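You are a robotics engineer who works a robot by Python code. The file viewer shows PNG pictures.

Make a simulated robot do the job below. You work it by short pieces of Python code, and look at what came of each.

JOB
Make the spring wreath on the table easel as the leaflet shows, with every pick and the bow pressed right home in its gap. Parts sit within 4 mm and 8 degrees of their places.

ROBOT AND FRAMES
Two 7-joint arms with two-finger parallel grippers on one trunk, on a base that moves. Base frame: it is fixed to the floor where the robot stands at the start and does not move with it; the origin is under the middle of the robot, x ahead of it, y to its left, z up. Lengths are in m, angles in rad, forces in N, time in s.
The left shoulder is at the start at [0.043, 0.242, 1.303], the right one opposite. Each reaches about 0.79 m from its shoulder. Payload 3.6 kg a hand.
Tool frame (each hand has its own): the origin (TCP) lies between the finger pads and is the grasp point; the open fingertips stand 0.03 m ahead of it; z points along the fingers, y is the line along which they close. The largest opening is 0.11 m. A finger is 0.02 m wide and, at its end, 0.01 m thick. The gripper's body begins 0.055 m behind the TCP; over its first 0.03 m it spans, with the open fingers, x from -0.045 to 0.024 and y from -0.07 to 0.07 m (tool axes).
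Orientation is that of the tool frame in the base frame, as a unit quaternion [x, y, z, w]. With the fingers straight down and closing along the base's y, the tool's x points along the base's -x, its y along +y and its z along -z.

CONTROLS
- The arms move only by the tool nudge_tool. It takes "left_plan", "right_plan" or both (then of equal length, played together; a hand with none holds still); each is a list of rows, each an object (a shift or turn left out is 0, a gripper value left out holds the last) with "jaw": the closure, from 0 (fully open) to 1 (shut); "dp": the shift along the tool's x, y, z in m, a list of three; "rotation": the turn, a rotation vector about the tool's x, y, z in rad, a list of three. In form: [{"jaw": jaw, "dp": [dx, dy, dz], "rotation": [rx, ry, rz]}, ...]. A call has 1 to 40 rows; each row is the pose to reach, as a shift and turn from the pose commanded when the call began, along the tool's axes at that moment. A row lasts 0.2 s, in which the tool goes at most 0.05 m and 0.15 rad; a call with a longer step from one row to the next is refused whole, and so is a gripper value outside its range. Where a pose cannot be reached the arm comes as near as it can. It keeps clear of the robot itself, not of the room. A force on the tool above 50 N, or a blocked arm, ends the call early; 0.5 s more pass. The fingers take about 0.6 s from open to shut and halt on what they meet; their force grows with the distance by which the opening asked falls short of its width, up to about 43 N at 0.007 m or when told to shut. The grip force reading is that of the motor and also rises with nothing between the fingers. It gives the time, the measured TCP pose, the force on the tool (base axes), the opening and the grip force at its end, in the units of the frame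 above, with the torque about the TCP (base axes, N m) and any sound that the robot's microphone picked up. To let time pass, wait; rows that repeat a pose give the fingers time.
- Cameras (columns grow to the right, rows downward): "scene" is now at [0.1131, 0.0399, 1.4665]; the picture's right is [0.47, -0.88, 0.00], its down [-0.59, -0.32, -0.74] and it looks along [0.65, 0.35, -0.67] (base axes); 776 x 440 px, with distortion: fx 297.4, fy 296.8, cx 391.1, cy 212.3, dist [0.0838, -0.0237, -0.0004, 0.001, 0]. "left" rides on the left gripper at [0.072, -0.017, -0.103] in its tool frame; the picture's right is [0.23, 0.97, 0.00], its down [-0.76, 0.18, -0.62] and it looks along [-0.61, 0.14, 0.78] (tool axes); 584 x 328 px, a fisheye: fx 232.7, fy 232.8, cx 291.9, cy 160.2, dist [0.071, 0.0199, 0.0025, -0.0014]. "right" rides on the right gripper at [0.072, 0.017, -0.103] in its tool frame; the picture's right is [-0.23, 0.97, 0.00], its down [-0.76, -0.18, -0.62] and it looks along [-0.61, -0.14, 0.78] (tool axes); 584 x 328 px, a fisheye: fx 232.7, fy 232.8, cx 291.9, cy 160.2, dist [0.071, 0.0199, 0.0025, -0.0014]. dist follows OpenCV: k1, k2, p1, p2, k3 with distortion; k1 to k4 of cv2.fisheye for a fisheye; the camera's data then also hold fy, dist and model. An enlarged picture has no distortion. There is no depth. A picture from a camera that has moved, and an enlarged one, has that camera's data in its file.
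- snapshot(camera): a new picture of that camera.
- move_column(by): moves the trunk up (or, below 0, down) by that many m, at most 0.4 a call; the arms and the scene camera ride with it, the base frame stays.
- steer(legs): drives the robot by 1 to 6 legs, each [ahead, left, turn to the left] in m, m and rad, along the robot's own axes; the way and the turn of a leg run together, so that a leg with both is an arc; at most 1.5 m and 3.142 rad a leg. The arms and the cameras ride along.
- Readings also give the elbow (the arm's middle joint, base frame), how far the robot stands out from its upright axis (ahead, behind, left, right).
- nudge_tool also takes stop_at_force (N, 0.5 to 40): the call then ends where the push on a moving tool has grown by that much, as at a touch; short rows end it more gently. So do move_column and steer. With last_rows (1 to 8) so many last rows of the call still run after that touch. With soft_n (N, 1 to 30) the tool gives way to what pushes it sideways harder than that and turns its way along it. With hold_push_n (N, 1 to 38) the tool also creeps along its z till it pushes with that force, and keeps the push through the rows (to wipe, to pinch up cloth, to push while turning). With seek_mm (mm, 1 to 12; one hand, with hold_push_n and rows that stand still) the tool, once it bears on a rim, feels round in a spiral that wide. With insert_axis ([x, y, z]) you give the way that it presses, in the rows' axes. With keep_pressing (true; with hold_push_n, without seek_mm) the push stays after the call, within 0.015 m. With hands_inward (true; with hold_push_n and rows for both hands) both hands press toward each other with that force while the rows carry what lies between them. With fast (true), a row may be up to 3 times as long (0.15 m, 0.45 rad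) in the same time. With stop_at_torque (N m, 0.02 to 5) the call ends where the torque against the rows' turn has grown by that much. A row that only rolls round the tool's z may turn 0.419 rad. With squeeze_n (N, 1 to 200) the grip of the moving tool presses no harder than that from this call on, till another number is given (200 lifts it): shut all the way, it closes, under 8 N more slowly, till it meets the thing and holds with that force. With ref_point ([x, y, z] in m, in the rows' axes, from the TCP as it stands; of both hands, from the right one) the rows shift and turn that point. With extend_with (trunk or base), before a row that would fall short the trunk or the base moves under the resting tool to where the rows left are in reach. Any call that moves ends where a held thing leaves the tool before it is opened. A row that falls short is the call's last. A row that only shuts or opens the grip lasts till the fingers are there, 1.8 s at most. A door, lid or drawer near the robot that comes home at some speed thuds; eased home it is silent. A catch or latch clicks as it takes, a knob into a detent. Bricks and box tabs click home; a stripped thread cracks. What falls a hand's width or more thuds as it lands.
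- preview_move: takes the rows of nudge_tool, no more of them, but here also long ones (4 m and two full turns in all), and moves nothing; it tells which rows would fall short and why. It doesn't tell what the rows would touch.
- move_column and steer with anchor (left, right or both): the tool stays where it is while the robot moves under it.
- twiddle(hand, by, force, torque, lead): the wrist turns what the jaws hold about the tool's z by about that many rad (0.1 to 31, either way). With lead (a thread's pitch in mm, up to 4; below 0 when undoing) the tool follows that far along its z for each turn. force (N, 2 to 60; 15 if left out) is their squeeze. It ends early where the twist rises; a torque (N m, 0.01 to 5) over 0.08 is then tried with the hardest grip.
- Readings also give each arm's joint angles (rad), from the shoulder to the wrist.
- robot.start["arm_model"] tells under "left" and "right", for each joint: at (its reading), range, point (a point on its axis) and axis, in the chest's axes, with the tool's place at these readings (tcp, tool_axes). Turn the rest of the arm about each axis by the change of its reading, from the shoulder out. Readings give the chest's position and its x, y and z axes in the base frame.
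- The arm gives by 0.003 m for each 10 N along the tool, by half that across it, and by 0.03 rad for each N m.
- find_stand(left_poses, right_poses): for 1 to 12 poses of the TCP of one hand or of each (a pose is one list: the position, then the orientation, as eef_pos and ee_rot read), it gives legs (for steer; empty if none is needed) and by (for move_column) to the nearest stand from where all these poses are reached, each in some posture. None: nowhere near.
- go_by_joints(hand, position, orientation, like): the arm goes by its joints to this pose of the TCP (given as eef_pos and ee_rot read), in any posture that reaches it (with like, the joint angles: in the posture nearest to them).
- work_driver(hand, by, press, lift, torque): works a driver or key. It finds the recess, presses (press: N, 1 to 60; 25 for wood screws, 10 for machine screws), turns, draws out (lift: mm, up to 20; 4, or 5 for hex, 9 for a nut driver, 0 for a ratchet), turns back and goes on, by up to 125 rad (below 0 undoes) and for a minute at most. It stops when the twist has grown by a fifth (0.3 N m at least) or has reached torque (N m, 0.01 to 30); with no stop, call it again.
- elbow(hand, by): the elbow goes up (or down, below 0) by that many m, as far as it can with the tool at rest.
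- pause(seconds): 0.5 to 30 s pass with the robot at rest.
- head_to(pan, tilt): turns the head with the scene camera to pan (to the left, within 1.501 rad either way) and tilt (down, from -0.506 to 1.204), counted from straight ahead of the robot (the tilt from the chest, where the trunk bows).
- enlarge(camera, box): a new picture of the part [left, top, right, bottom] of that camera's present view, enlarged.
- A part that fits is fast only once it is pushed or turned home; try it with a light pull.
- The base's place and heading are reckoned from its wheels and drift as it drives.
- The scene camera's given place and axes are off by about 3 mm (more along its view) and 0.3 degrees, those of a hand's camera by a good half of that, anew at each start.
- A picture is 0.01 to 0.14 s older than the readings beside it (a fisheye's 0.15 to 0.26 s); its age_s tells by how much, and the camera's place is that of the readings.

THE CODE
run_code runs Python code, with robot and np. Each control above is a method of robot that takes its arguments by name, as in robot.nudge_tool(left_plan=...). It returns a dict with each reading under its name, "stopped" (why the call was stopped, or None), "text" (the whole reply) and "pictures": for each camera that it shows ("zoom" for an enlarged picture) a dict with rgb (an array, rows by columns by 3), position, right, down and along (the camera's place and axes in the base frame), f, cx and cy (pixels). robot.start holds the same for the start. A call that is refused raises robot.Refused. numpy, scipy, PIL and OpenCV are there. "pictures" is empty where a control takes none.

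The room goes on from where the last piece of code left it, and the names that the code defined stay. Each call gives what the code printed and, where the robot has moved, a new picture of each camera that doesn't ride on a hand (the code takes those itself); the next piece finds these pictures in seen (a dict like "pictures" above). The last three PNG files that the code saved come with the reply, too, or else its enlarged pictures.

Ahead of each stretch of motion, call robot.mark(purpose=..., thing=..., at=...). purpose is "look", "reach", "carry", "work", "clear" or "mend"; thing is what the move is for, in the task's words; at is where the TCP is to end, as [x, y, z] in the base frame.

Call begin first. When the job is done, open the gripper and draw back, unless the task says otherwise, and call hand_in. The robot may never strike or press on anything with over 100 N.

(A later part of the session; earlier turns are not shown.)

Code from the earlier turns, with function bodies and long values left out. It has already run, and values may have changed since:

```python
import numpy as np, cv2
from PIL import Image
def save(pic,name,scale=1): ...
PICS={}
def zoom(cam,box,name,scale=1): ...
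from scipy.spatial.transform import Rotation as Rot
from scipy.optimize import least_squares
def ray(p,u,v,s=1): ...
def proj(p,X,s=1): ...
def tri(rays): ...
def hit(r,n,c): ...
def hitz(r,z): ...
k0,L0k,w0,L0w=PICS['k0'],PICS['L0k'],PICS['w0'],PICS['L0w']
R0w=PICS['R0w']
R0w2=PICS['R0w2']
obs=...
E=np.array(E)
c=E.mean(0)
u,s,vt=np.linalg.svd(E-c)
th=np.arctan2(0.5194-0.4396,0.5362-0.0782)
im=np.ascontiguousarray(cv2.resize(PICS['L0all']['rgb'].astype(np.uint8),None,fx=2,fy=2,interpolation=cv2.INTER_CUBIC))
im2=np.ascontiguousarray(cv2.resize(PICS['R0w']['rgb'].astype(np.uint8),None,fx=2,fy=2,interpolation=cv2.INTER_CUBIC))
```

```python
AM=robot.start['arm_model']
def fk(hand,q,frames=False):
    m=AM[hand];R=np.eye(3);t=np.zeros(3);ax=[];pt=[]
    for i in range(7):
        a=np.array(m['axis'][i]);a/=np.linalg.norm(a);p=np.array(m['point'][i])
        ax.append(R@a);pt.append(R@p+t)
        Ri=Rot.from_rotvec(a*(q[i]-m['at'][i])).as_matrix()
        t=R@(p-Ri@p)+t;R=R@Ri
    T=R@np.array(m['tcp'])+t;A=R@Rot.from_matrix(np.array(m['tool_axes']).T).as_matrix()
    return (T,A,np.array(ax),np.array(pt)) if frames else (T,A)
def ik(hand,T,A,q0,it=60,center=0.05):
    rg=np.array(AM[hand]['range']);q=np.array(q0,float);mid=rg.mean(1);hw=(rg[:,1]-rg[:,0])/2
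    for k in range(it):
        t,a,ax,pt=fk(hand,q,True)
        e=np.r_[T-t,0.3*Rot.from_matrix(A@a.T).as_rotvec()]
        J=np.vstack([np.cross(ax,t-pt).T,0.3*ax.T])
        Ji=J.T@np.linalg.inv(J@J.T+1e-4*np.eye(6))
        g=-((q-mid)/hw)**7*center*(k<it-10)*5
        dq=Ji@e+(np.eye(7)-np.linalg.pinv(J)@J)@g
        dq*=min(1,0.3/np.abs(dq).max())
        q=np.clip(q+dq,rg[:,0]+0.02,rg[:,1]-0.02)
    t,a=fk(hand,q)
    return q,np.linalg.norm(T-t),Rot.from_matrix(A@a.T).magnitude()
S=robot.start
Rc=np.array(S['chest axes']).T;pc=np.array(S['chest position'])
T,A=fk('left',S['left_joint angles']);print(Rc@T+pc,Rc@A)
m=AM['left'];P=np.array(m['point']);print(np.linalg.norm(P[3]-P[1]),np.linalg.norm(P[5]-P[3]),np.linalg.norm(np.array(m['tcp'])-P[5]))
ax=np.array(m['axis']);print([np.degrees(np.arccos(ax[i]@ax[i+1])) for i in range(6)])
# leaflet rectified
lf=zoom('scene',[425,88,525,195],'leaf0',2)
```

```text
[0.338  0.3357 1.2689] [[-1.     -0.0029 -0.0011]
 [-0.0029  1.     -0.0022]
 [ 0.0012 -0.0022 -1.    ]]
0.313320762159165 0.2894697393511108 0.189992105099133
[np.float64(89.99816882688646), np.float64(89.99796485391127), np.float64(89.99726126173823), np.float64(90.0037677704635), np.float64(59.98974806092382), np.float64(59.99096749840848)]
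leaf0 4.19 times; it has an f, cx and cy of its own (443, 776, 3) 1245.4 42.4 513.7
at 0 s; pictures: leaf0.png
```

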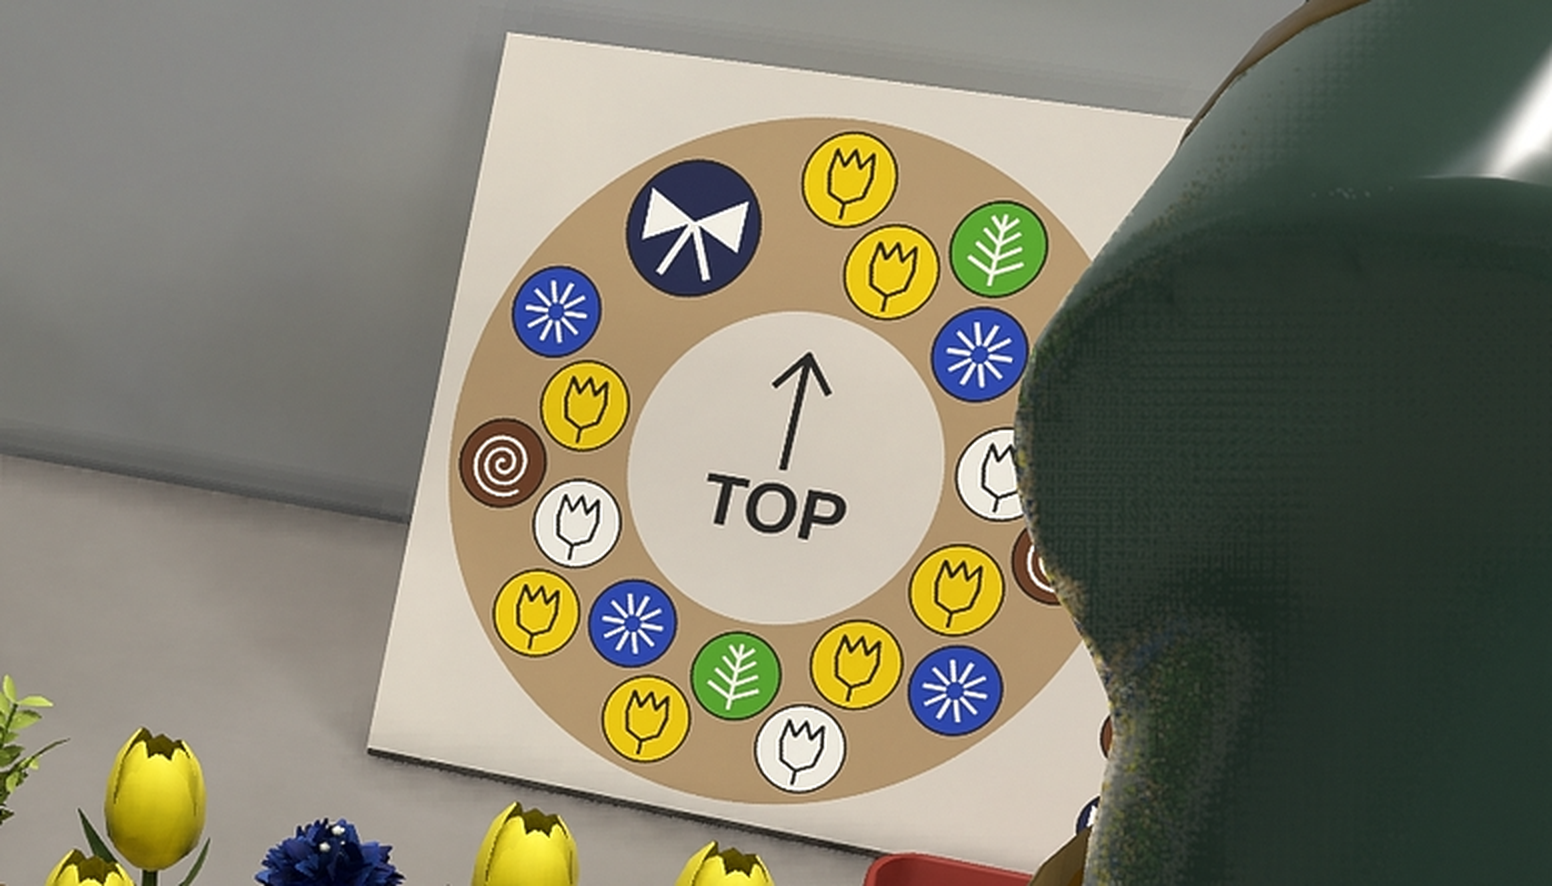

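```python
th=0.168
ev=np.array([np.cos(th),np.sin(th),0]);el=np.array([-np.sin(th),np.cos(th),0]);ez=np.array([0,0,1.])
tilt=np.radians(25);wn=-ev*np.sin(tilt)+ez*np.cos(tilt);wu=ev*np.cos(tilt)+ez*np.sin(tilt)
names=list(obs);Eo=np.array([E[i] for i,k in enumerate(names) if k[0]=='o']);Ei=np.array([E[i] for i,k in enumerate(names) if k[0]=='i'])
def res(x):
    c=x[:3];f=lambda P,r:np.linalg.norm(np.cross(P-c,wn),axis=1)-r
    return np.r_[f(Eo,x[3]),f(Ei,x[4]),(E-c)@wn]
sol=least_squares(res,[.65,.72,1,.18,.13]);print(sol.x,sol.fun)
wc=sol.x[:3];print('wreath v,l',wc@ev,wc@el,'edge v',np.array([0.4746,0.3111,0])@ev)
def toolR(z,xhint):
    z=z/np.linalg.norm(z);x=xhint-z*(xhint@z);x/=np.linalg.norm(x);return np.stack([x,np.cross(z,x),z],1)
h0=np.array([0.5192,0.3887,0.857])
poses=[]
for i,j in [(0,1),(0,4),(3,0),(3,4)]:
    b=h0+ev*0.075*i-el*0.0675*j
    for h in (0.075,0.19): poses.append((('blk',i,j,h),b+ez*h,toolR(-ez,-ev)))
for a in range(0,360,45):
    g=wc+0.18*(np.cos(np.radians(a))*wu-np.sin(np.radians(a))*el)
    for h in (0.07,0.16): poses.append((('wr',a,h),g+wn*h,toolR(-wn,-ev)))
def evalstand(v,l,hd,zc=1.304,verbose=False):
    Rb=Rot.from_euler('z',th+hd).as_matrix();Rch=Rb@Rot.from_euler('y',0.063).as_matrix();pch=ev*v+el*l+Rb@np.array([0.0246,0,0])+ez*zc
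    out=[]
    for nm,T,A in poses:
        Tc=Rch.T@(T-pch);Ac=Rch.T@A
        q,e,er=ik('left',Tc,Ac,S['left_joint angles'])
        d=np.linalg.norm(Tc-Ac[:,2]*0.19-P[1])
        out.append((d,e+er*0.1))
        if verbose: print(nm,q.round(2),round(d,3),round(e,4),round(er,3))
    out=np.array(out);return out[:,0].min().round(3),out[:,0].max().round(3),(out[:,1]>0.001).sum()
for v in (0.25,0.29):
  for hd in (0,-0.17,-0.35,-0.5):
    for l in (0.08,0.13,0.18):
        print(v,l,hd,evalstand(v,l,hd))
```

```text
[0.6568 0.7241 0.9972 0.1852 0.1437] [-0.0003 -0.0012 -0.0017  0.0058 -0.0026  0.0052 -0.0089  0.0056 -0.002  -0.0058  0.0071 -0.0071 -0.008  -0.0096  0.0072  0.004   0.0059  0.0063]
wreath v,l 0.768576942438212 0.6040490752655945 edge v 0.5199374757335737
0.25 0.08 0 (np.float64(0.266), np.float64(0.631), np.int64(3))
0.25 0.13 0 (np.float64(0.24), np.float64(0.64), np.int64(3))
0.25 0.18 0 (np.float64(0.222), np.float64(0.668), np.int64(3))
0.25 0.08 -0.17 (np.float64(0.242), np.float64(0.609), np.int64(2))
0.25 0.13 -0.17 (np.float64(0.211), np.float64(0.603), np.int64(1))
0.25 0.18 -0.17 (np.float64(0.188), np.float64(0.632), np.int64(4))
0.25 0.08 -0.35 (np.float64(0.222), np.float64(0.594), np.int64(3))
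0.25 0.13 -0.35 (np.float64(0.193), np.float64(0.561), np.int64(2))
0.25 0.18 -0.35 (np.float64(0.162), np.float64(0.591), np.int64(3))
0.25 0.08 -0.5 (np.float64(0.189), np.float64(0.591), np.int64(4))
0.25 0.13 -0.5 (np.float64(0.191), np.float64(0.553), np.int64(6))
0.25 0.18 -0.5 (np.float64(0.152), np.float64(0.556), np.int64(6))
0.29 0.08 0 (np.float64(0.235), np.float64(0.601), np.int64(1))
0.29 0.13 0 (np.float64(0.205), np.float64(0.609), np.int64(2))
0.29 0.18 0 (np.float64(0.185), np.float64(0.639), np.int64(4))
0.29 0.08 -0.17 (np.float64(0.216), np.float64(0.581), np.int64(2))
0.29 0.13 -0.17 (np.float64(0.18), np.float64(0.572), np.int64(2))
0.29 0.18 -0.17 (np.float64(0.153), np.float64(0.603), np.int64(4))
0.29 0.08 -0.35 (np.float64(0.186), np.float64(0.568), np.int64(4))
0.29 0.13 -0.35 (np.float64(0.168), np.float64(0.532), np.int64(6))
0.29 0.18 -0.35 (np.float64(0.132), np.float64(0.563), np.int64(6))
0.29 0.08 -0.5 (np.float64(0.154), np.float64(0.567), np.int64(8))
0.29 0.13 -0.5 (np.float64(0.173), np.float64(0.527), np.int64(8))
0.29 0.18 -0.5 (np.float64(0.129), np.float64(0.528), np.int64(7))
at 0 s; pictures: none, as the robot has not moved
```

```python
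print(evalstand(0.26,0.11,-0.17,verbose=True))
def pose(r,hand='left'): return np.array(r[hand+'_eef_pos']),Rot.from_quat(r[hand+'_ee_rot']).as_matrix()
def row(p0,R0,p,R,jaw=None):
    d={'dp':(R0.T@(p-p0)).tolist(),'rotation':Rot.from_matrix(R0.T@R).as_rotvec().tolist()}
    if jaw is not None: d['jaw']=float(jaw)
    return d
p0,R0=pose(S,'right')
print(robot.preview_move(right_plan=[row(p0,R0,np.array([0.22,-0.36,1.12]),R0)])['text'])
fs=robot.find_stand(left_poses=[list(T)+list(Rot.from_matrix(A).as_quat()) for nm,T,A in [poses[i] for i in (1,3,4,6,8,9,15,17,20,22)]]);print(fs['text'])
```

```text
('blk', 0, 1, 0.075) [ 1.04  0.82 -1.62  2.24  1.5  -1.75  2.17] 0.315 0.0 0.0
('blk', 0, 1, 0.19) [ 1.56  0.85 -1.77  2.42  1.88 -1.73  2.3 ] 0.266 0.0 0.0
('blk', 0, 4, 0.075) [ 1.21  0.14 -1.72  1.74  1.65 -1.74  2.37] 0.431 0.0 0.0
('blk', 0, 4, 0.19) [ 1.7   0.11 -1.85  1.9   2.   -1.54  2.41] 0.396 0.0 0.0
('blk', 3, 0, 0.075) [ 1.18  0.74 -1.45  1.41  1.74 -1.6   1.33] 0.494 0.0 0.0
('blk', 3, 0, 0.19) [ 1.45  0.82 -1.51  1.58  2.01 -1.81  1.49] 0.464 0.0 0.0
('blk', 3, 4, 0.075) [ 1.23 -0.08 -1.42  0.7   1.67 -1.65  1.45] 0.584 0.0 0.0
('blk', 3, 4, 0.19) [ 1.44  0.03 -1.45  0.96  1.95 -1.89  1.7 ] 0.559 0.0 0.0
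('wr', 0, 0.07) [ 1.46  1.18 -1.28  1.07  1.84 -1.45  0.47] 0.545 0.0 0.0
('wr', 0, 0.16) [ 1.66  1.29 -1.31  1.26  1.95 -1.7   0.64] 0.52 0.0 0.0
('wr', 45, 0.07) [ 1.44  1.26 -1.38  1.65  1.69 -1.44  1.01] 0.451 0.0 0.0
('wr', 45, 0.16) [ 1.65  1.35 -1.38  1.8   1.88 -1.7   1.13] 0.42 0.0 0.0
('wr', 90, 0.07) [ 1.32  1.44 -1.48  2.17  1.42 -1.37  1.41] 0.333 0.0 0.0
('wr', 90, 0.16) [ 1.55  1.56 -1.45  2.34  1.72 -1.62  1.47] 0.289 0.0 0.0
('wr', 135, 0.07) [ 1.1   1.79 -1.65  2.41  1.   -1.    1.4 ] 0.271 0.0 0.0
('wr', 135, 0.16) [ 1.46  2.06 -1.66  2.49  1.42 -1.26  1.2 ] 0.215 0.0481 0.122
('wr', 180, 0.07) [ 1.26  2.07 -1.92  2.15  1.21 -0.59  0.66] 0.337 0.0 0.0
('wr', 180, 0.16) [ 1.42  2.37 -1.76  2.32  1.62 -0.92  0.41] 0.294 0.0 0.0
('wr', 225, 0.07) [ 1.74  2.02 -2.02  1.62  1.87 -0.93 -0.03] 0.456 0.0 0.0
('wr', 225, 0.16) [ 1.93  2.22 -1.79  1.77  1.93 -1.43  0.13] 0.425 0.0 0.0
('wr', 270, 0.07) [ 1.46  1.61 -1.68  1.05  2.23 -1.1  -0.2 ] 0.548 0.0 0.0
('wr', 270, 0.16) [ 1.88  1.78 -1.7   1.24  2.08 -1.49  0.04] 0.523 0.0 0.0
('wr', 315, 0.07) [ 1.41  1.25 -1.24  0.73  2.   -1.4   0.01] 0.581 0.0 0.0
('wr', 315, 0.16) [ 1.69  1.41 -1.38  0.98  2.04 -1.62  0.21] 0.557 0.0 0.0
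(np.float64(0.215), np.float64(0.584), np.int64(1))
right hand would fall short: row 1 (row 1: joint 4 at its end (1 is at the shoulder); short by 0.224 m and 0.0 rad; the last pose is in reach with the trunk moved by 0.1 m; with extend_with the robot looks for a place from which the rows are in reach)
legs: [[0.3, 0.375, 0.0], [0.0, 0.0, -1.047]]
by: 0.2
at 0 s; pictures: scene
```

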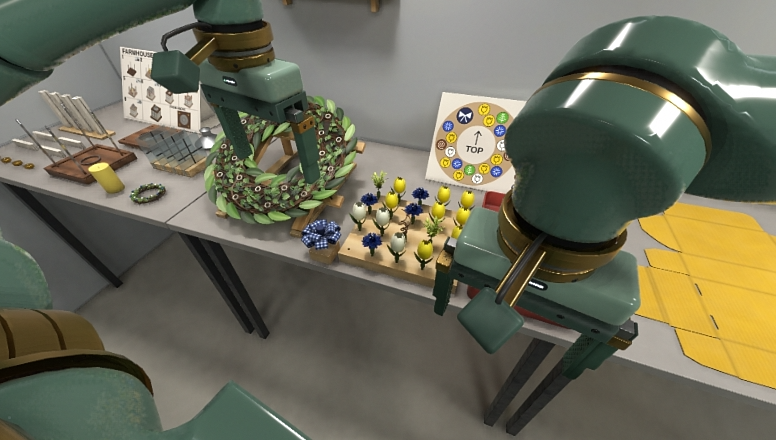

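```python
GAP=[('Y',5,1),('Y',22,0),('G',38,1),('B',55,0),('Y',72,1),('W',88,0),('T',105,1),('Y',122,0),('B',138,1),('Y',155,0),('W',172,1),('G',188,0),('Y',205,1),('B',221,0),('Y',238,1),('W',254,0),('T',270,1),('Y',287,0),('B',302,1),('X',333,.5)]
BLK=['-BWYT','WWTGY','BYBYY','GYBYY']
picks=[(BLK[i][j],i,j,h0+ev*0.075*i-el*0.0675*j) for i in range(4) for j in range(5) if BLK[i][j]!='-']+[('X',-1,-1,np.array([0.4967,0.453,0.857]))]
gp=[wc+(0.14+0.045*o)*(np.cos(np.radians(a))*wu-np.sin(np.radians(a))*el) for c,a,o in GAP]
WP=np.array([[b+ez*(h+0.19) for h in (0.075,0.19)] for c,i,j,b in picks]);WG=np.array([[g+wn*(h+0.19) for h in (0.07,0.15)] for g in gp])
def shoulder(v,l,hd,zc): return ev*v+el*l+Rot.from_euler('z',th+hd).as_matrix()@np.array([0.044,0.2415,0])+ez*zc
import itertools
def marg(W,s):
    d=np.linalg.norm(W-s,axis=2);return np.minimum(d.min(1)-0.25,0.603-d.max(1))
cands=[(v,l,-th,zc) for v in np.arange(0.16,0.301,0.02) for l in np.arange(-0.04,0.26,0.02) for zc in (1.304,)]
MP=np.array([marg(WP,shoulder(*c)) for c in cands]);MG=np.array([marg(WG,shoulder(*c)) for c in cands])
pc_=np.array([p[0] for p in picks]);gc_=np.array([g[0] for g in GAP])
def feas(a,b,m):
    pa,pb,ga,gb=MP[a]>m,MP[b]>m,MG[a]>m,MG[b]>m
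    if not((pa|pb).all() and (ga|gb).all()): return False
    for c in 'YGBWTX':
        P_,G_=pc_==c,gc_==c
        if (pa&~pb&P_).sum()>(ga&G_).sum() or (pb&~pa&P_).sum()>(gb&G_).sum() or (ga&~gb&G_).sum()>(pa&P_).sum() or (gb&~ga&G_).sum()>(pb&P_).sum(): return False
    return True
for m in (0.02,0.03,0.04,0.05):
    L=[(np.hypot(cands[a][0]-cands[b][0],cands[a][1]-cands[b][1]),a,b) for a in range(len(cands)) for b in range(a,len(cands)) if feas(a,b,m)]
    L.sort();print(m,len(L),[(round(d,2),np.round(cands[a][:2],2).tolist(),np.round(cands[b][:2],2).tolist()) for d,a,b in L[:6]])
for tgt in ([0.2,-0.42,1.0],[0.25,-0.40,1.05],[0.32,-0.36,1.15],[0.3,-0.42,1.1]):
    print(tgt,robot.preview_move(right_plan=[row(p0,R0,np.array(tgt),R0)])['text'])
```

```text
0.02 198 [(np.float64(0.12), [0.22, 0.16], [0.24, 0.04]), (np.float64(0.14), [0.22, 0.02], [0.22, 0.16]), (np.float64(0.14), [0.22, 0.18], [0.24, 0.04]), (np.float64(0.14), [0.22, 0.16], [0.24, 0.02]), (np.float64(0.15), [0.2, 0.18], [0.24, 0.04]), (np.float64(0.15), [0.22, 0.16], [0.26, 0.02])]
0.03 9 [(np.float64(0.19), [0.2, 0.2], [0.26, 0.02]), (np.float64(0.2), [0.22, 0.22], [0.26, 0.02]), (np.float64(0.21), [0.2, 0.22], [0.26, 0.02]), (np.float64(0.22), [0.2, 0.2], [0.3, 0.0]), (np.float64(0.22), [0.22, 0.24], [0.26, 0.02]), (np.float64(0.23), [0.2, 0.24], [0.26, 0.02])]
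0.04 0 []
0.05 0 []
[0.2, -0.42, 1.0] right hand would fall short: row 1 (row 1: joint 4 at its end (1 is at the shoulder); short by 0.326 m and 0.0 rad; another posture of the arm reaches the last pose; with extend_with the robot looks for a place from which the rows are in reach)
[0.25, -0.4, 1.05] right hand would fall short: row 1 (row 1: joint 4 at its end (1 is at the shoulder); short by 0.254 m and 0.0 rad; another posture of the arm reaches the last pose; with extend_with the robot looks for a place from which the rows are in reach)
[0.32, -0.36, 1.15] every row is in reach
[0.3, -0.42, 1.1] every row is in reach
at 0 s; pictures: scene
```

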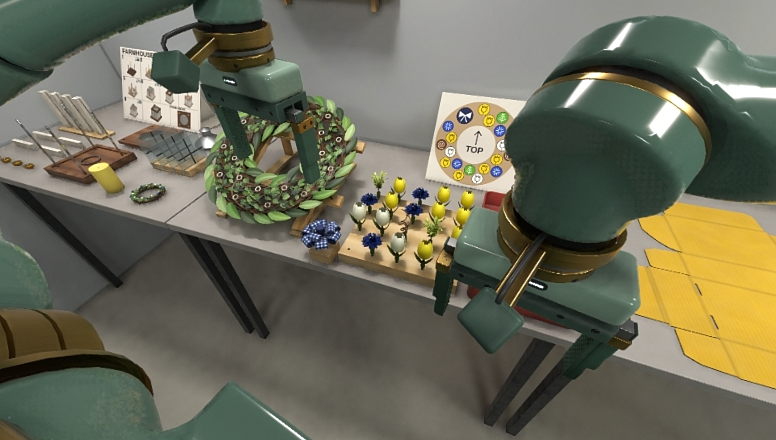

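```python
from scipy.spatial.transform import Slerp
def curve(pts,blend,n=400):
    """polyline with rounded corners; returns dense points and the waypoint parameter of each"""
    pts=[np.array(p,float) for p in pts];out=[pts[0]];par=[0.]
    for i in range(1,len(pts)-1):
        a,b,c=pts[i-1],pts[i],pts[i+1];la,lc=np.linalg.norm(b-a),np.linalg.norm(c-b)
        bl=blend[i-1] if np.ndim(blend) else blend
        da=min(bl,la*(0.999 if i==1 else 0.5));dc=min(bl,lc*(0.999 if i==len(pts)-2 else 0.5))
        s=b+(a-b)*da/la;e=b+(c-b)*dc/lc
        for t in np.linspace(0,1,25):
            out.append((1-t)**2*s+2*t*(1-t)*b+t*t*e);par.append((1-t)*(i-da/la)+t*(i+dc/lc))
    out.append(pts[-1]);par.append(len(pts)-1.)
    out=np.array(out);par=np.array(par)
    L=np.r_[0,np.cumsum(np.linalg.norm(np.diff(out,axis=0),axis=1))]+np.arange(len(out))*1e-9
    s=np.linspace(0,L[-1],n)
    return np.stack([np.interp(s,L,out[:,k]) for k in range(3)],1),np.interp(s,L,par)
def plan_path(p0,R0,pts,Rs,blend=0.06,vmax=0.042,wmax=0.12,jaw=None,jaw_from=None,nmin=3,ramp=3.0):
    """rows through waypoints; Rs: orientation at each waypoint"""
    C,par=curve([p0]+list(pts),blend)
    sl=Slerp(np.arange(len(pts)+1),Rot.from_matrix(np.array([R0]+list(Rs))));Q=sl(np.clip(par,0,len(pts)))
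    cost=np.maximum(np.linalg.norm(np.diff(C,axis=0),axis=1)/vmax,(Q[:-1].inv()*Q[1:]).magnitude()/wmax)
    U=np.r_[0,np.cumsum(cost)]+np.arange(len(C))*1e-9
    n=max(nmin,int(np.ceil(U[-1]+ramp-1)))
    w=np.minimum(1,np.minimum(np.arange(1,n+1),np.arange(n,0,-1))/ramp);u=np.cumsum(w)/w.sum()*U[-1]
    idx=np.interp(u,U,np.arange(len(C)));rows=[];abs_=[]
    for k in idx:
        p=np.array([np.interp(k,np.arange(len(C)),C[:,j]) for j in range(3)]);pa=np.interp(k,np.arange(len(C)),par)
        R=sl(np.clip(pa,0,len(pts))).as_matrix()
        rows.append(row(p0,R0,p,R,jaw if (jaw is not None and (jaw_from is None or pa>=jaw_from)) else None));abs_.append((p,R))
    return rows,abs_
def brief(r,hand='left'):
    print('t',r['t'],'stop',r['stopped'],'pos',r[hand+'_eef_pos'],'F',r[hand+'_ft_force'],'T',r[hand+'_torque'],'w',r[hand+'_gripper_width'],'g',r[hand+'_grip_force'],'q',r[hand+'_joint angles'])
tgt=np.array([0.30,-0.42,1.12])
rows,_=plan_path(p0,R0,[[0.38,-0.2,1.17],tgt],[R0,R0],blend=0.2)
pv=robot.preview_move(right_plan=rows);print(len(rows),pv['text'])
if 'every row' in pv['text']:
    robot.mark(purpose='clear',thing='leaflet and picks',at=tgt.tolist())
    r=robot.nudge_tool(right_plan=rows);print(r['text']);print(r['pictures'].keys());ST=r
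    zoom('scene',[420,80,640,220],'leaf1',2)
    zoom('scene',[310,160,500,300],'k1',2)
```

```text
13 right hand would fall short: row 11, 12, 13 (row 11: joint 7 at its end (1 is at the shoulder); short by 0.008 m and 0.0 rad; another posture of the arm reaches the last pose; with extend_with the robot looks for a place from which the rows are in reach)
at 0 s; pictures: scene
```

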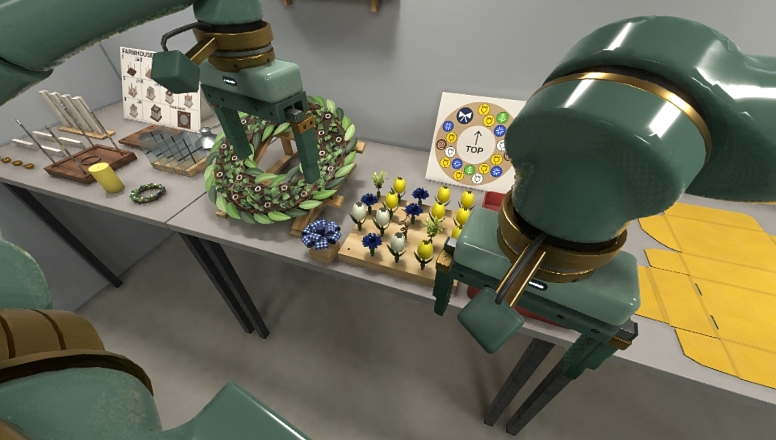

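```python
Rz=lambda a:Rot.from_euler('z',a).as_matrix()
rows,_=plan_path(p0,R0,[[0.38,-0.2,1.17],tgt],[Rz(-0.4)@R0,Rz(-0.9)@R0],blend=0.2)
pv=robot.preview_move(right_plan=rows);print(len(rows),pv['text'])
if 'every row' in pv['text']:
    robot.mark(purpose='clear',thing='leaflet and picks',at=tgt.tolist())
    r=robot.nudge_tool(right_plan=rows);print(r['text']);print(r['pictures'].keys());ST=r
    zoom('scene',[420,80,640,220],'leaf1',2)
    zoom('scene',[310,160,500,300],'k1',2)
```

```text
13 every row is in reach
t: 3.1
left_eef_pos: [0.339, 0.3353, 1.2693]
left_ee_rot: [-0.001, 1.0, 0.0, -0.001]
left_ft_force: [0.4, -0.8, 0.2]
left_torque: [-0.01, -0.01, -0.02]
left_gripper_width: 0.11
left_grip_force: 0.0
left_joint angles: [2.143, 1.271, -1.599, 2.108, 2.861, -2.403, 1.81]
left_elbow: [0.15, 0.5302, 1.3612]
right_eef_pos: [0.2975, -0.4166, 1.1221]
right_ee_rot: [0.435, 0.9, 0.001, -0.001]
right_ft_force: [-0.2, 0.3, 0.0]
right_torque: [0.0, 0.02, 0.05]
right_gripper_width: 0.1099
right_grip_force: 0.0
right_joint angles: [1.941, 1.665, -1.826, 2.257, -2.213, 1.99, -2.302]
right_elbow: [0.0412, -0.5566, 1.2978]
right joints allow a turn about the tool's z of: [5.236, -0.698]
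trunk travel left (down, up): [-0.418, 0.345]
robot x, y, heading: [-0.0018, -0.0009, 0.004]
stands out: [0.393, 0.27, 0.597, 0.621]
chest position: [0.0226, -0.0008, 1.304]
chest axes: [[0.998, 0.0, -0.0629], [0.0, 1.0, 0.0001], [0.0629, -0.0001, 0.998]]
head pan, tilt: [0.494, 0.738]
dict_keys([])
leaf1 3.20 times; it has an f, cx and cy of its own (443, 776, 3) 952.9 -38.7 417.7
k1 3.17 times; it has an f, cx and cy of its own (443, 776, 3) 943.1 345.3 165.7
at 3 s; pictures: scene, leaf1.png, k1.png
```

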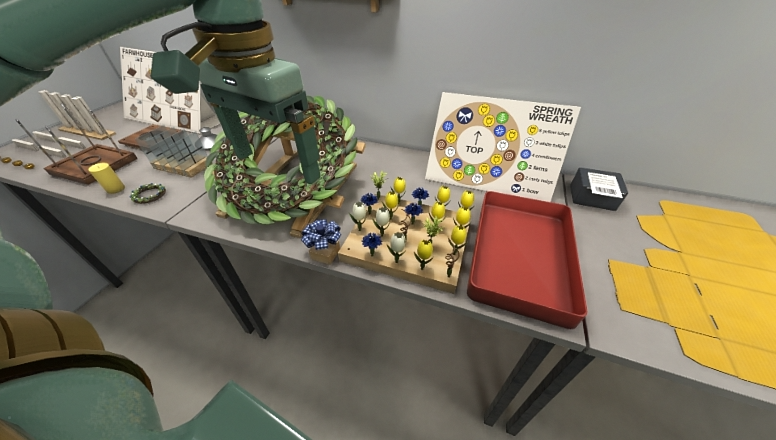

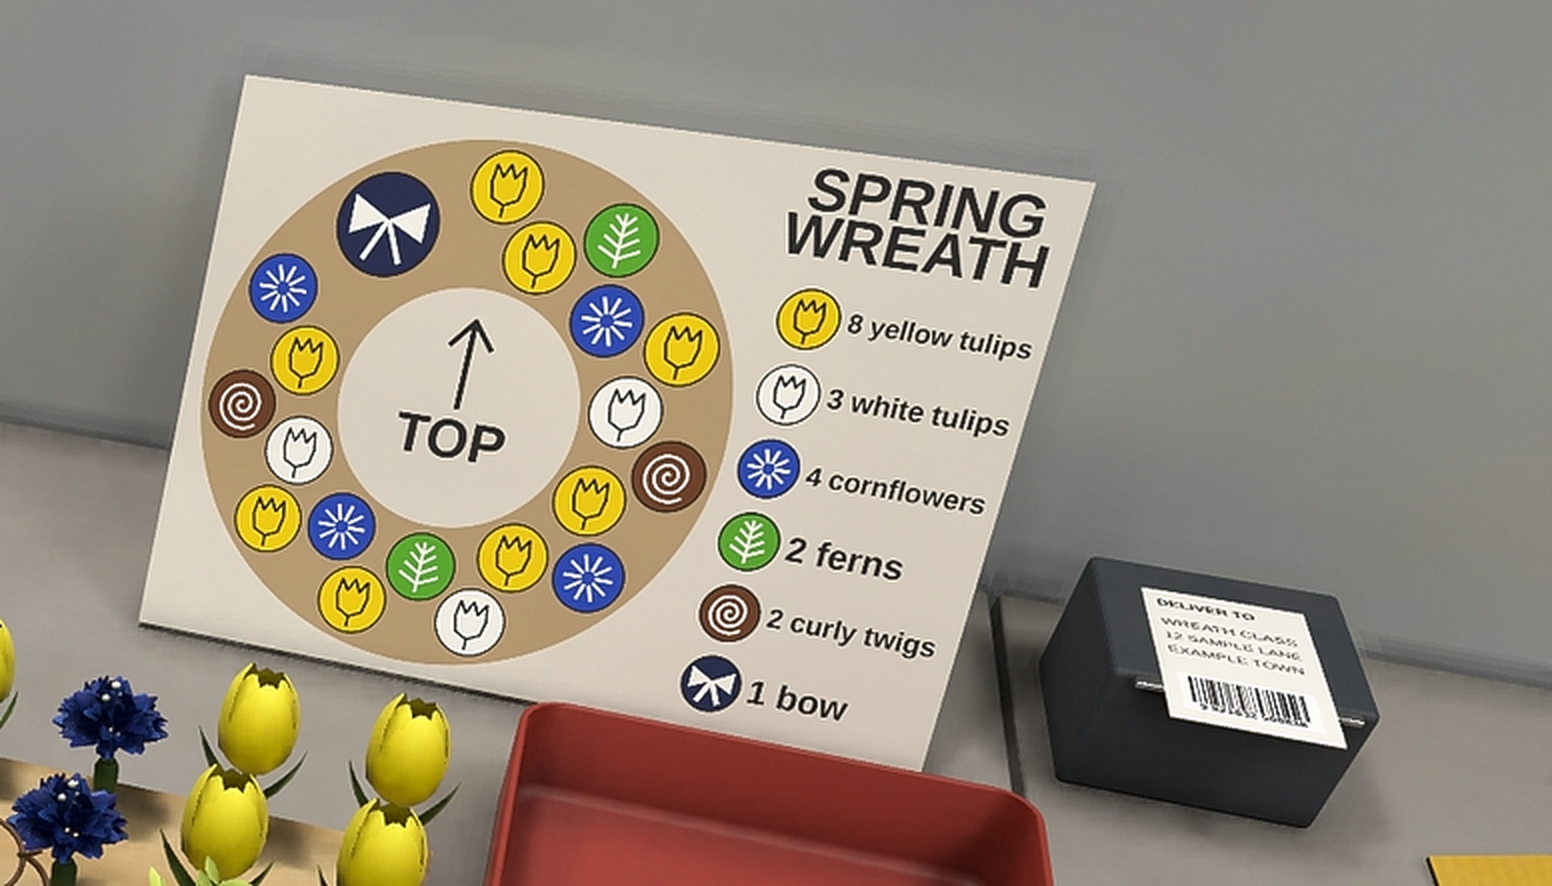

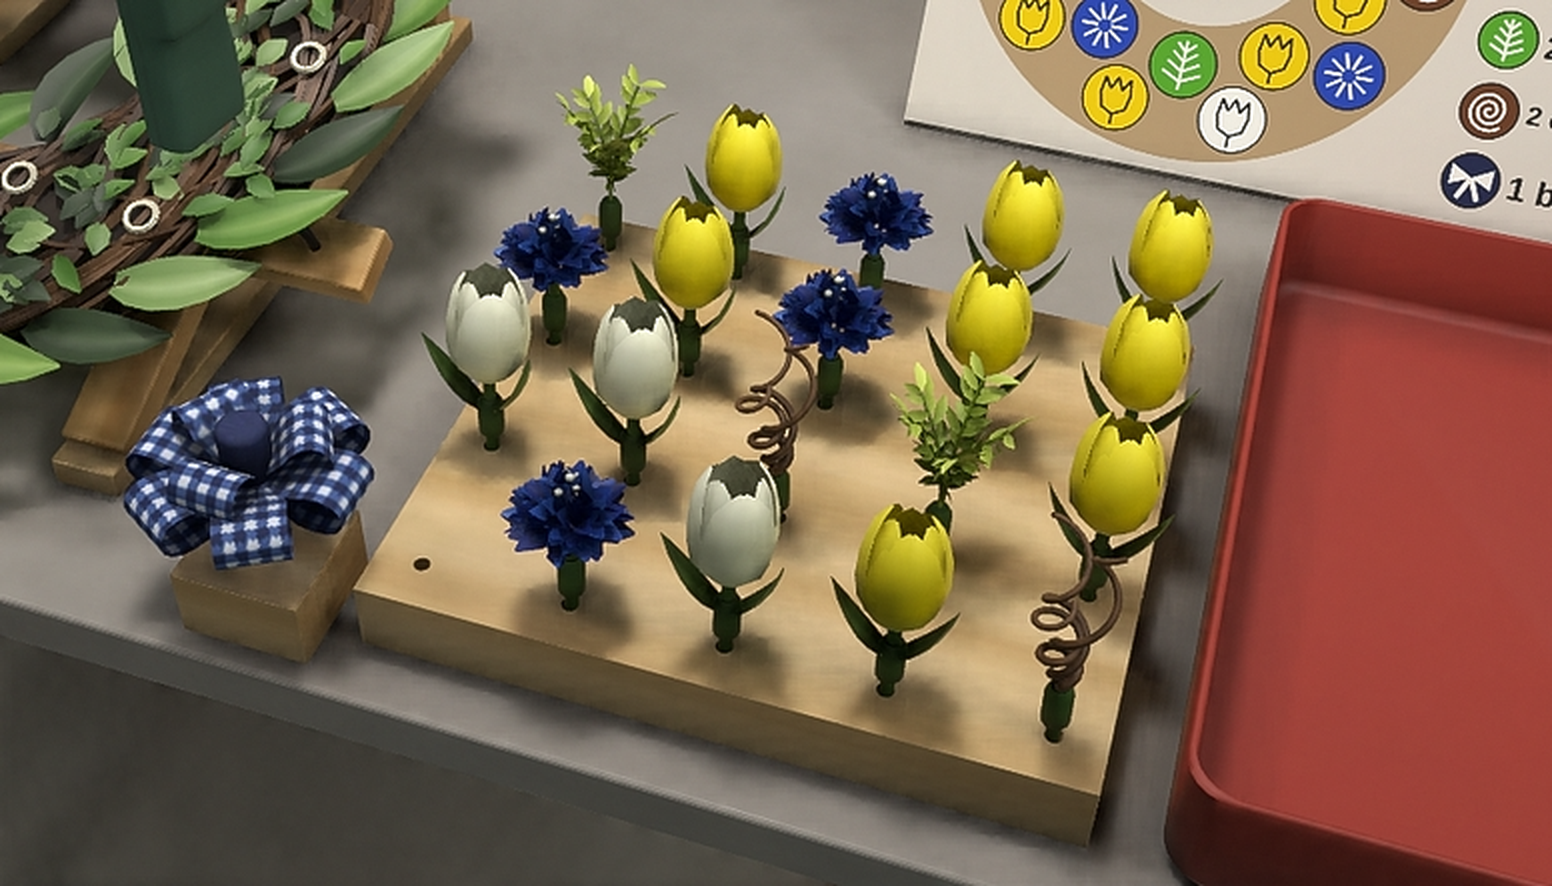

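```python
for i,b in enumerate([[330,200,430,270],[390,215,490,290],[340,165,440,230],[390,175,490,240]]):
    PICS['k1_%d'%i]=robot.enlarge(camera='scene',box=b)['pictures']['zoom']
robot.mark(purpose='reach',thing='picks in the block',at=[0.592,0.409,1.269])
r=robot.steer(legs=[[0.253,0.073,0.0]]);print(r['text'])
r=robot.head_to(pan=0.72,tilt=0.80);ST=r;print(r['text'])
```

```text
t: 6.3
left_eef_pos: [0.5904, 0.4028, 1.2698]
left_ee_rot: [0.006, 1.0, 0.0, 0.001]
left_ft_force: [1.1, 0.7, -0.1]
left_torque: [0.01, 0.0, 0.0]
left_gripper_width: 0.11
left_grip_force: 0.1
left_joint angles: [2.143, 1.269, -1.599, 2.108, 2.861, -2.403, 1.81]
left_elbow: [0.4025, 0.601, 1.3611]
right_eef_pos: [0.5406, -0.3503, 1.1225]
right_ee_rot: [0.441, 0.897, 0.001, -0.001]
right_ft_force: [0.2, -0.2, 0.4]
right_torque: [0.0, 0.01, 0.03]
right_gripper_width: 0.1099
right_grip_force: 0.2
right_joint angles: [1.941, 1.663, -1.826, 2.257, -2.215, 1.991, -2.3]
right_elbow: [0.2856, -0.4836, 1.2948]
trunk travel left (down, up): [-0.418, 0.345]
robot x, y, heading: [0.2502, 0.0738, -0.016]
stands out: [0.393, 0.308, 0.597, 0.621]
chest position: [0.2706, 0.0697, 1.3042]
chest axes: [[0.998, -0.0128, -0.0625], [0.0128, 0.9999, 0.0003], [0.0625, -0.0011, 0.998]]
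head pan, tilt: [0.494, 0.738]
t: 7.4
left_eef_pos: [0.5908, 0.4031, 1.2695]
left_ee_rot: [0.006, 1.0, 0.0, 0.0]
left_ft_force: [0.2, 0.0, -0.4]
left_torque: [0.01, 0.03, 0.03]
left_gripper_width: 0.11
left_grip_force: 0.2
left_joint angles: [2.143, 1.271, -1.599, 2.108, 2.861, -2.403, 1.81]
left_elbow: [0.4024, 0.6014, 1.3611]
right_eef_pos: [0.5409, -0.3501, 1.1225]
right_ee_rot: [0.441, 0.897, 0.001, -0.001]
right_ft_force: [0.0, 0.9, -1.1]
right_torque: [-0.02, 0.02, 0.0]
right_gripper_width: 0.1099
right_grip_force: 0.0
right_joint angles: [1.941, 1.663, -1.826, 2.257, -2.215, 1.991, -2.3]
right_elbow: [0.2856, -0.4836, 1.2948]
trunk travel left (down, up): [-0.418, 0.345]
robot x, y, heading: [0.25, 0.0738, -0.016]
stands out: [0.393, 0.308, 0.597, 0.621]
chest position: [0.271, 0.07, 1.3042]
chest axes: [[0.9979, -0.0128, -0.0631], [0.0128, 0.9999, 0.0], [0.063, -0.0008, 0.998]]
head pan, tilt: [0.719, 0.799]
at 7 s; pictures: scene, 031_zoom.png, 032_zoom.png, 033_zoom.png
```

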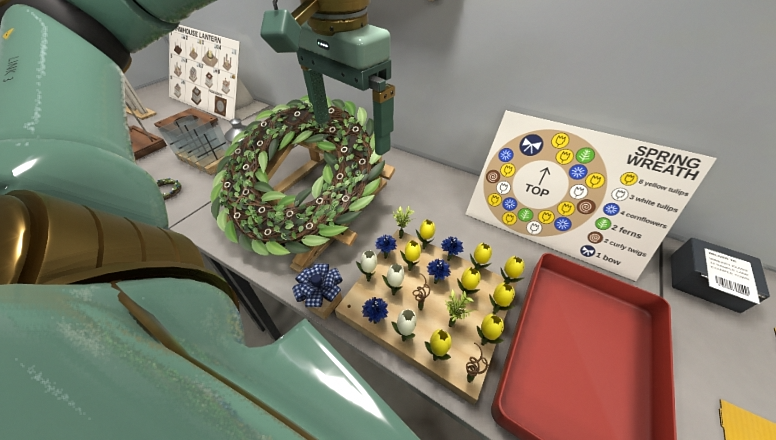

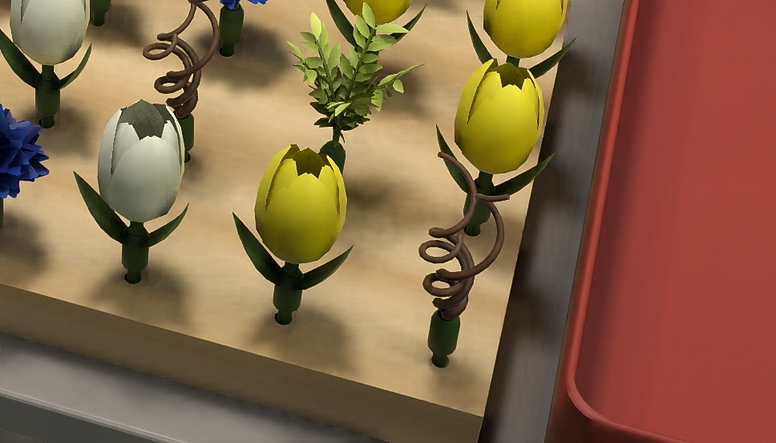

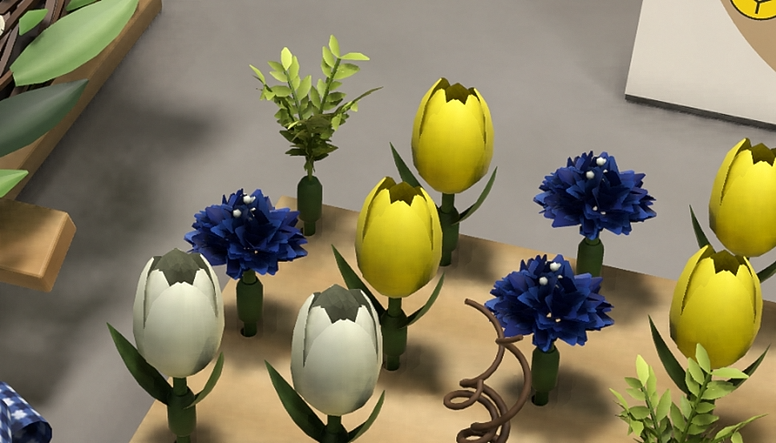

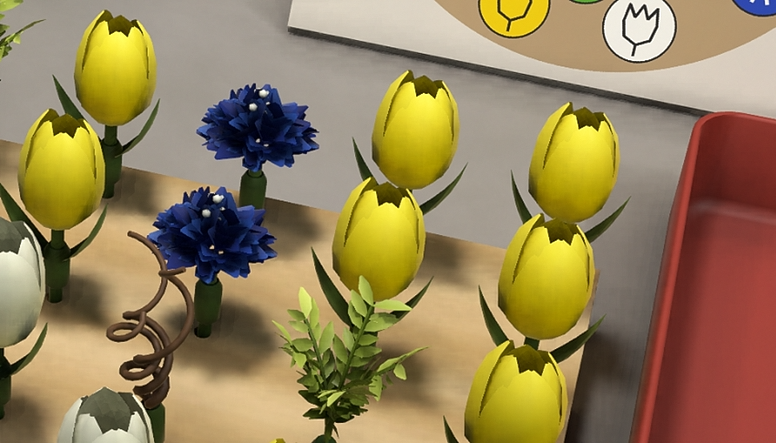

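```python
zoom('scene',[205,90,395,260],'w2',2)
zoom('scene',[290,195,540,400],'k2',2)
r=robot.snapshot(camera='left'); save(r['pictures']['left'],'b.png',2)
```

```text
w2 2.62 times; it has an f, cx and cy of its own (443, 776, 3) 780.5 620.6 317.3
k2 2.21 times; it has an f, cx and cy of its own (443, 776, 3) 657.2 337.5 38.2
at 7 s; pictures: w2.png, k2.png, b.png
```

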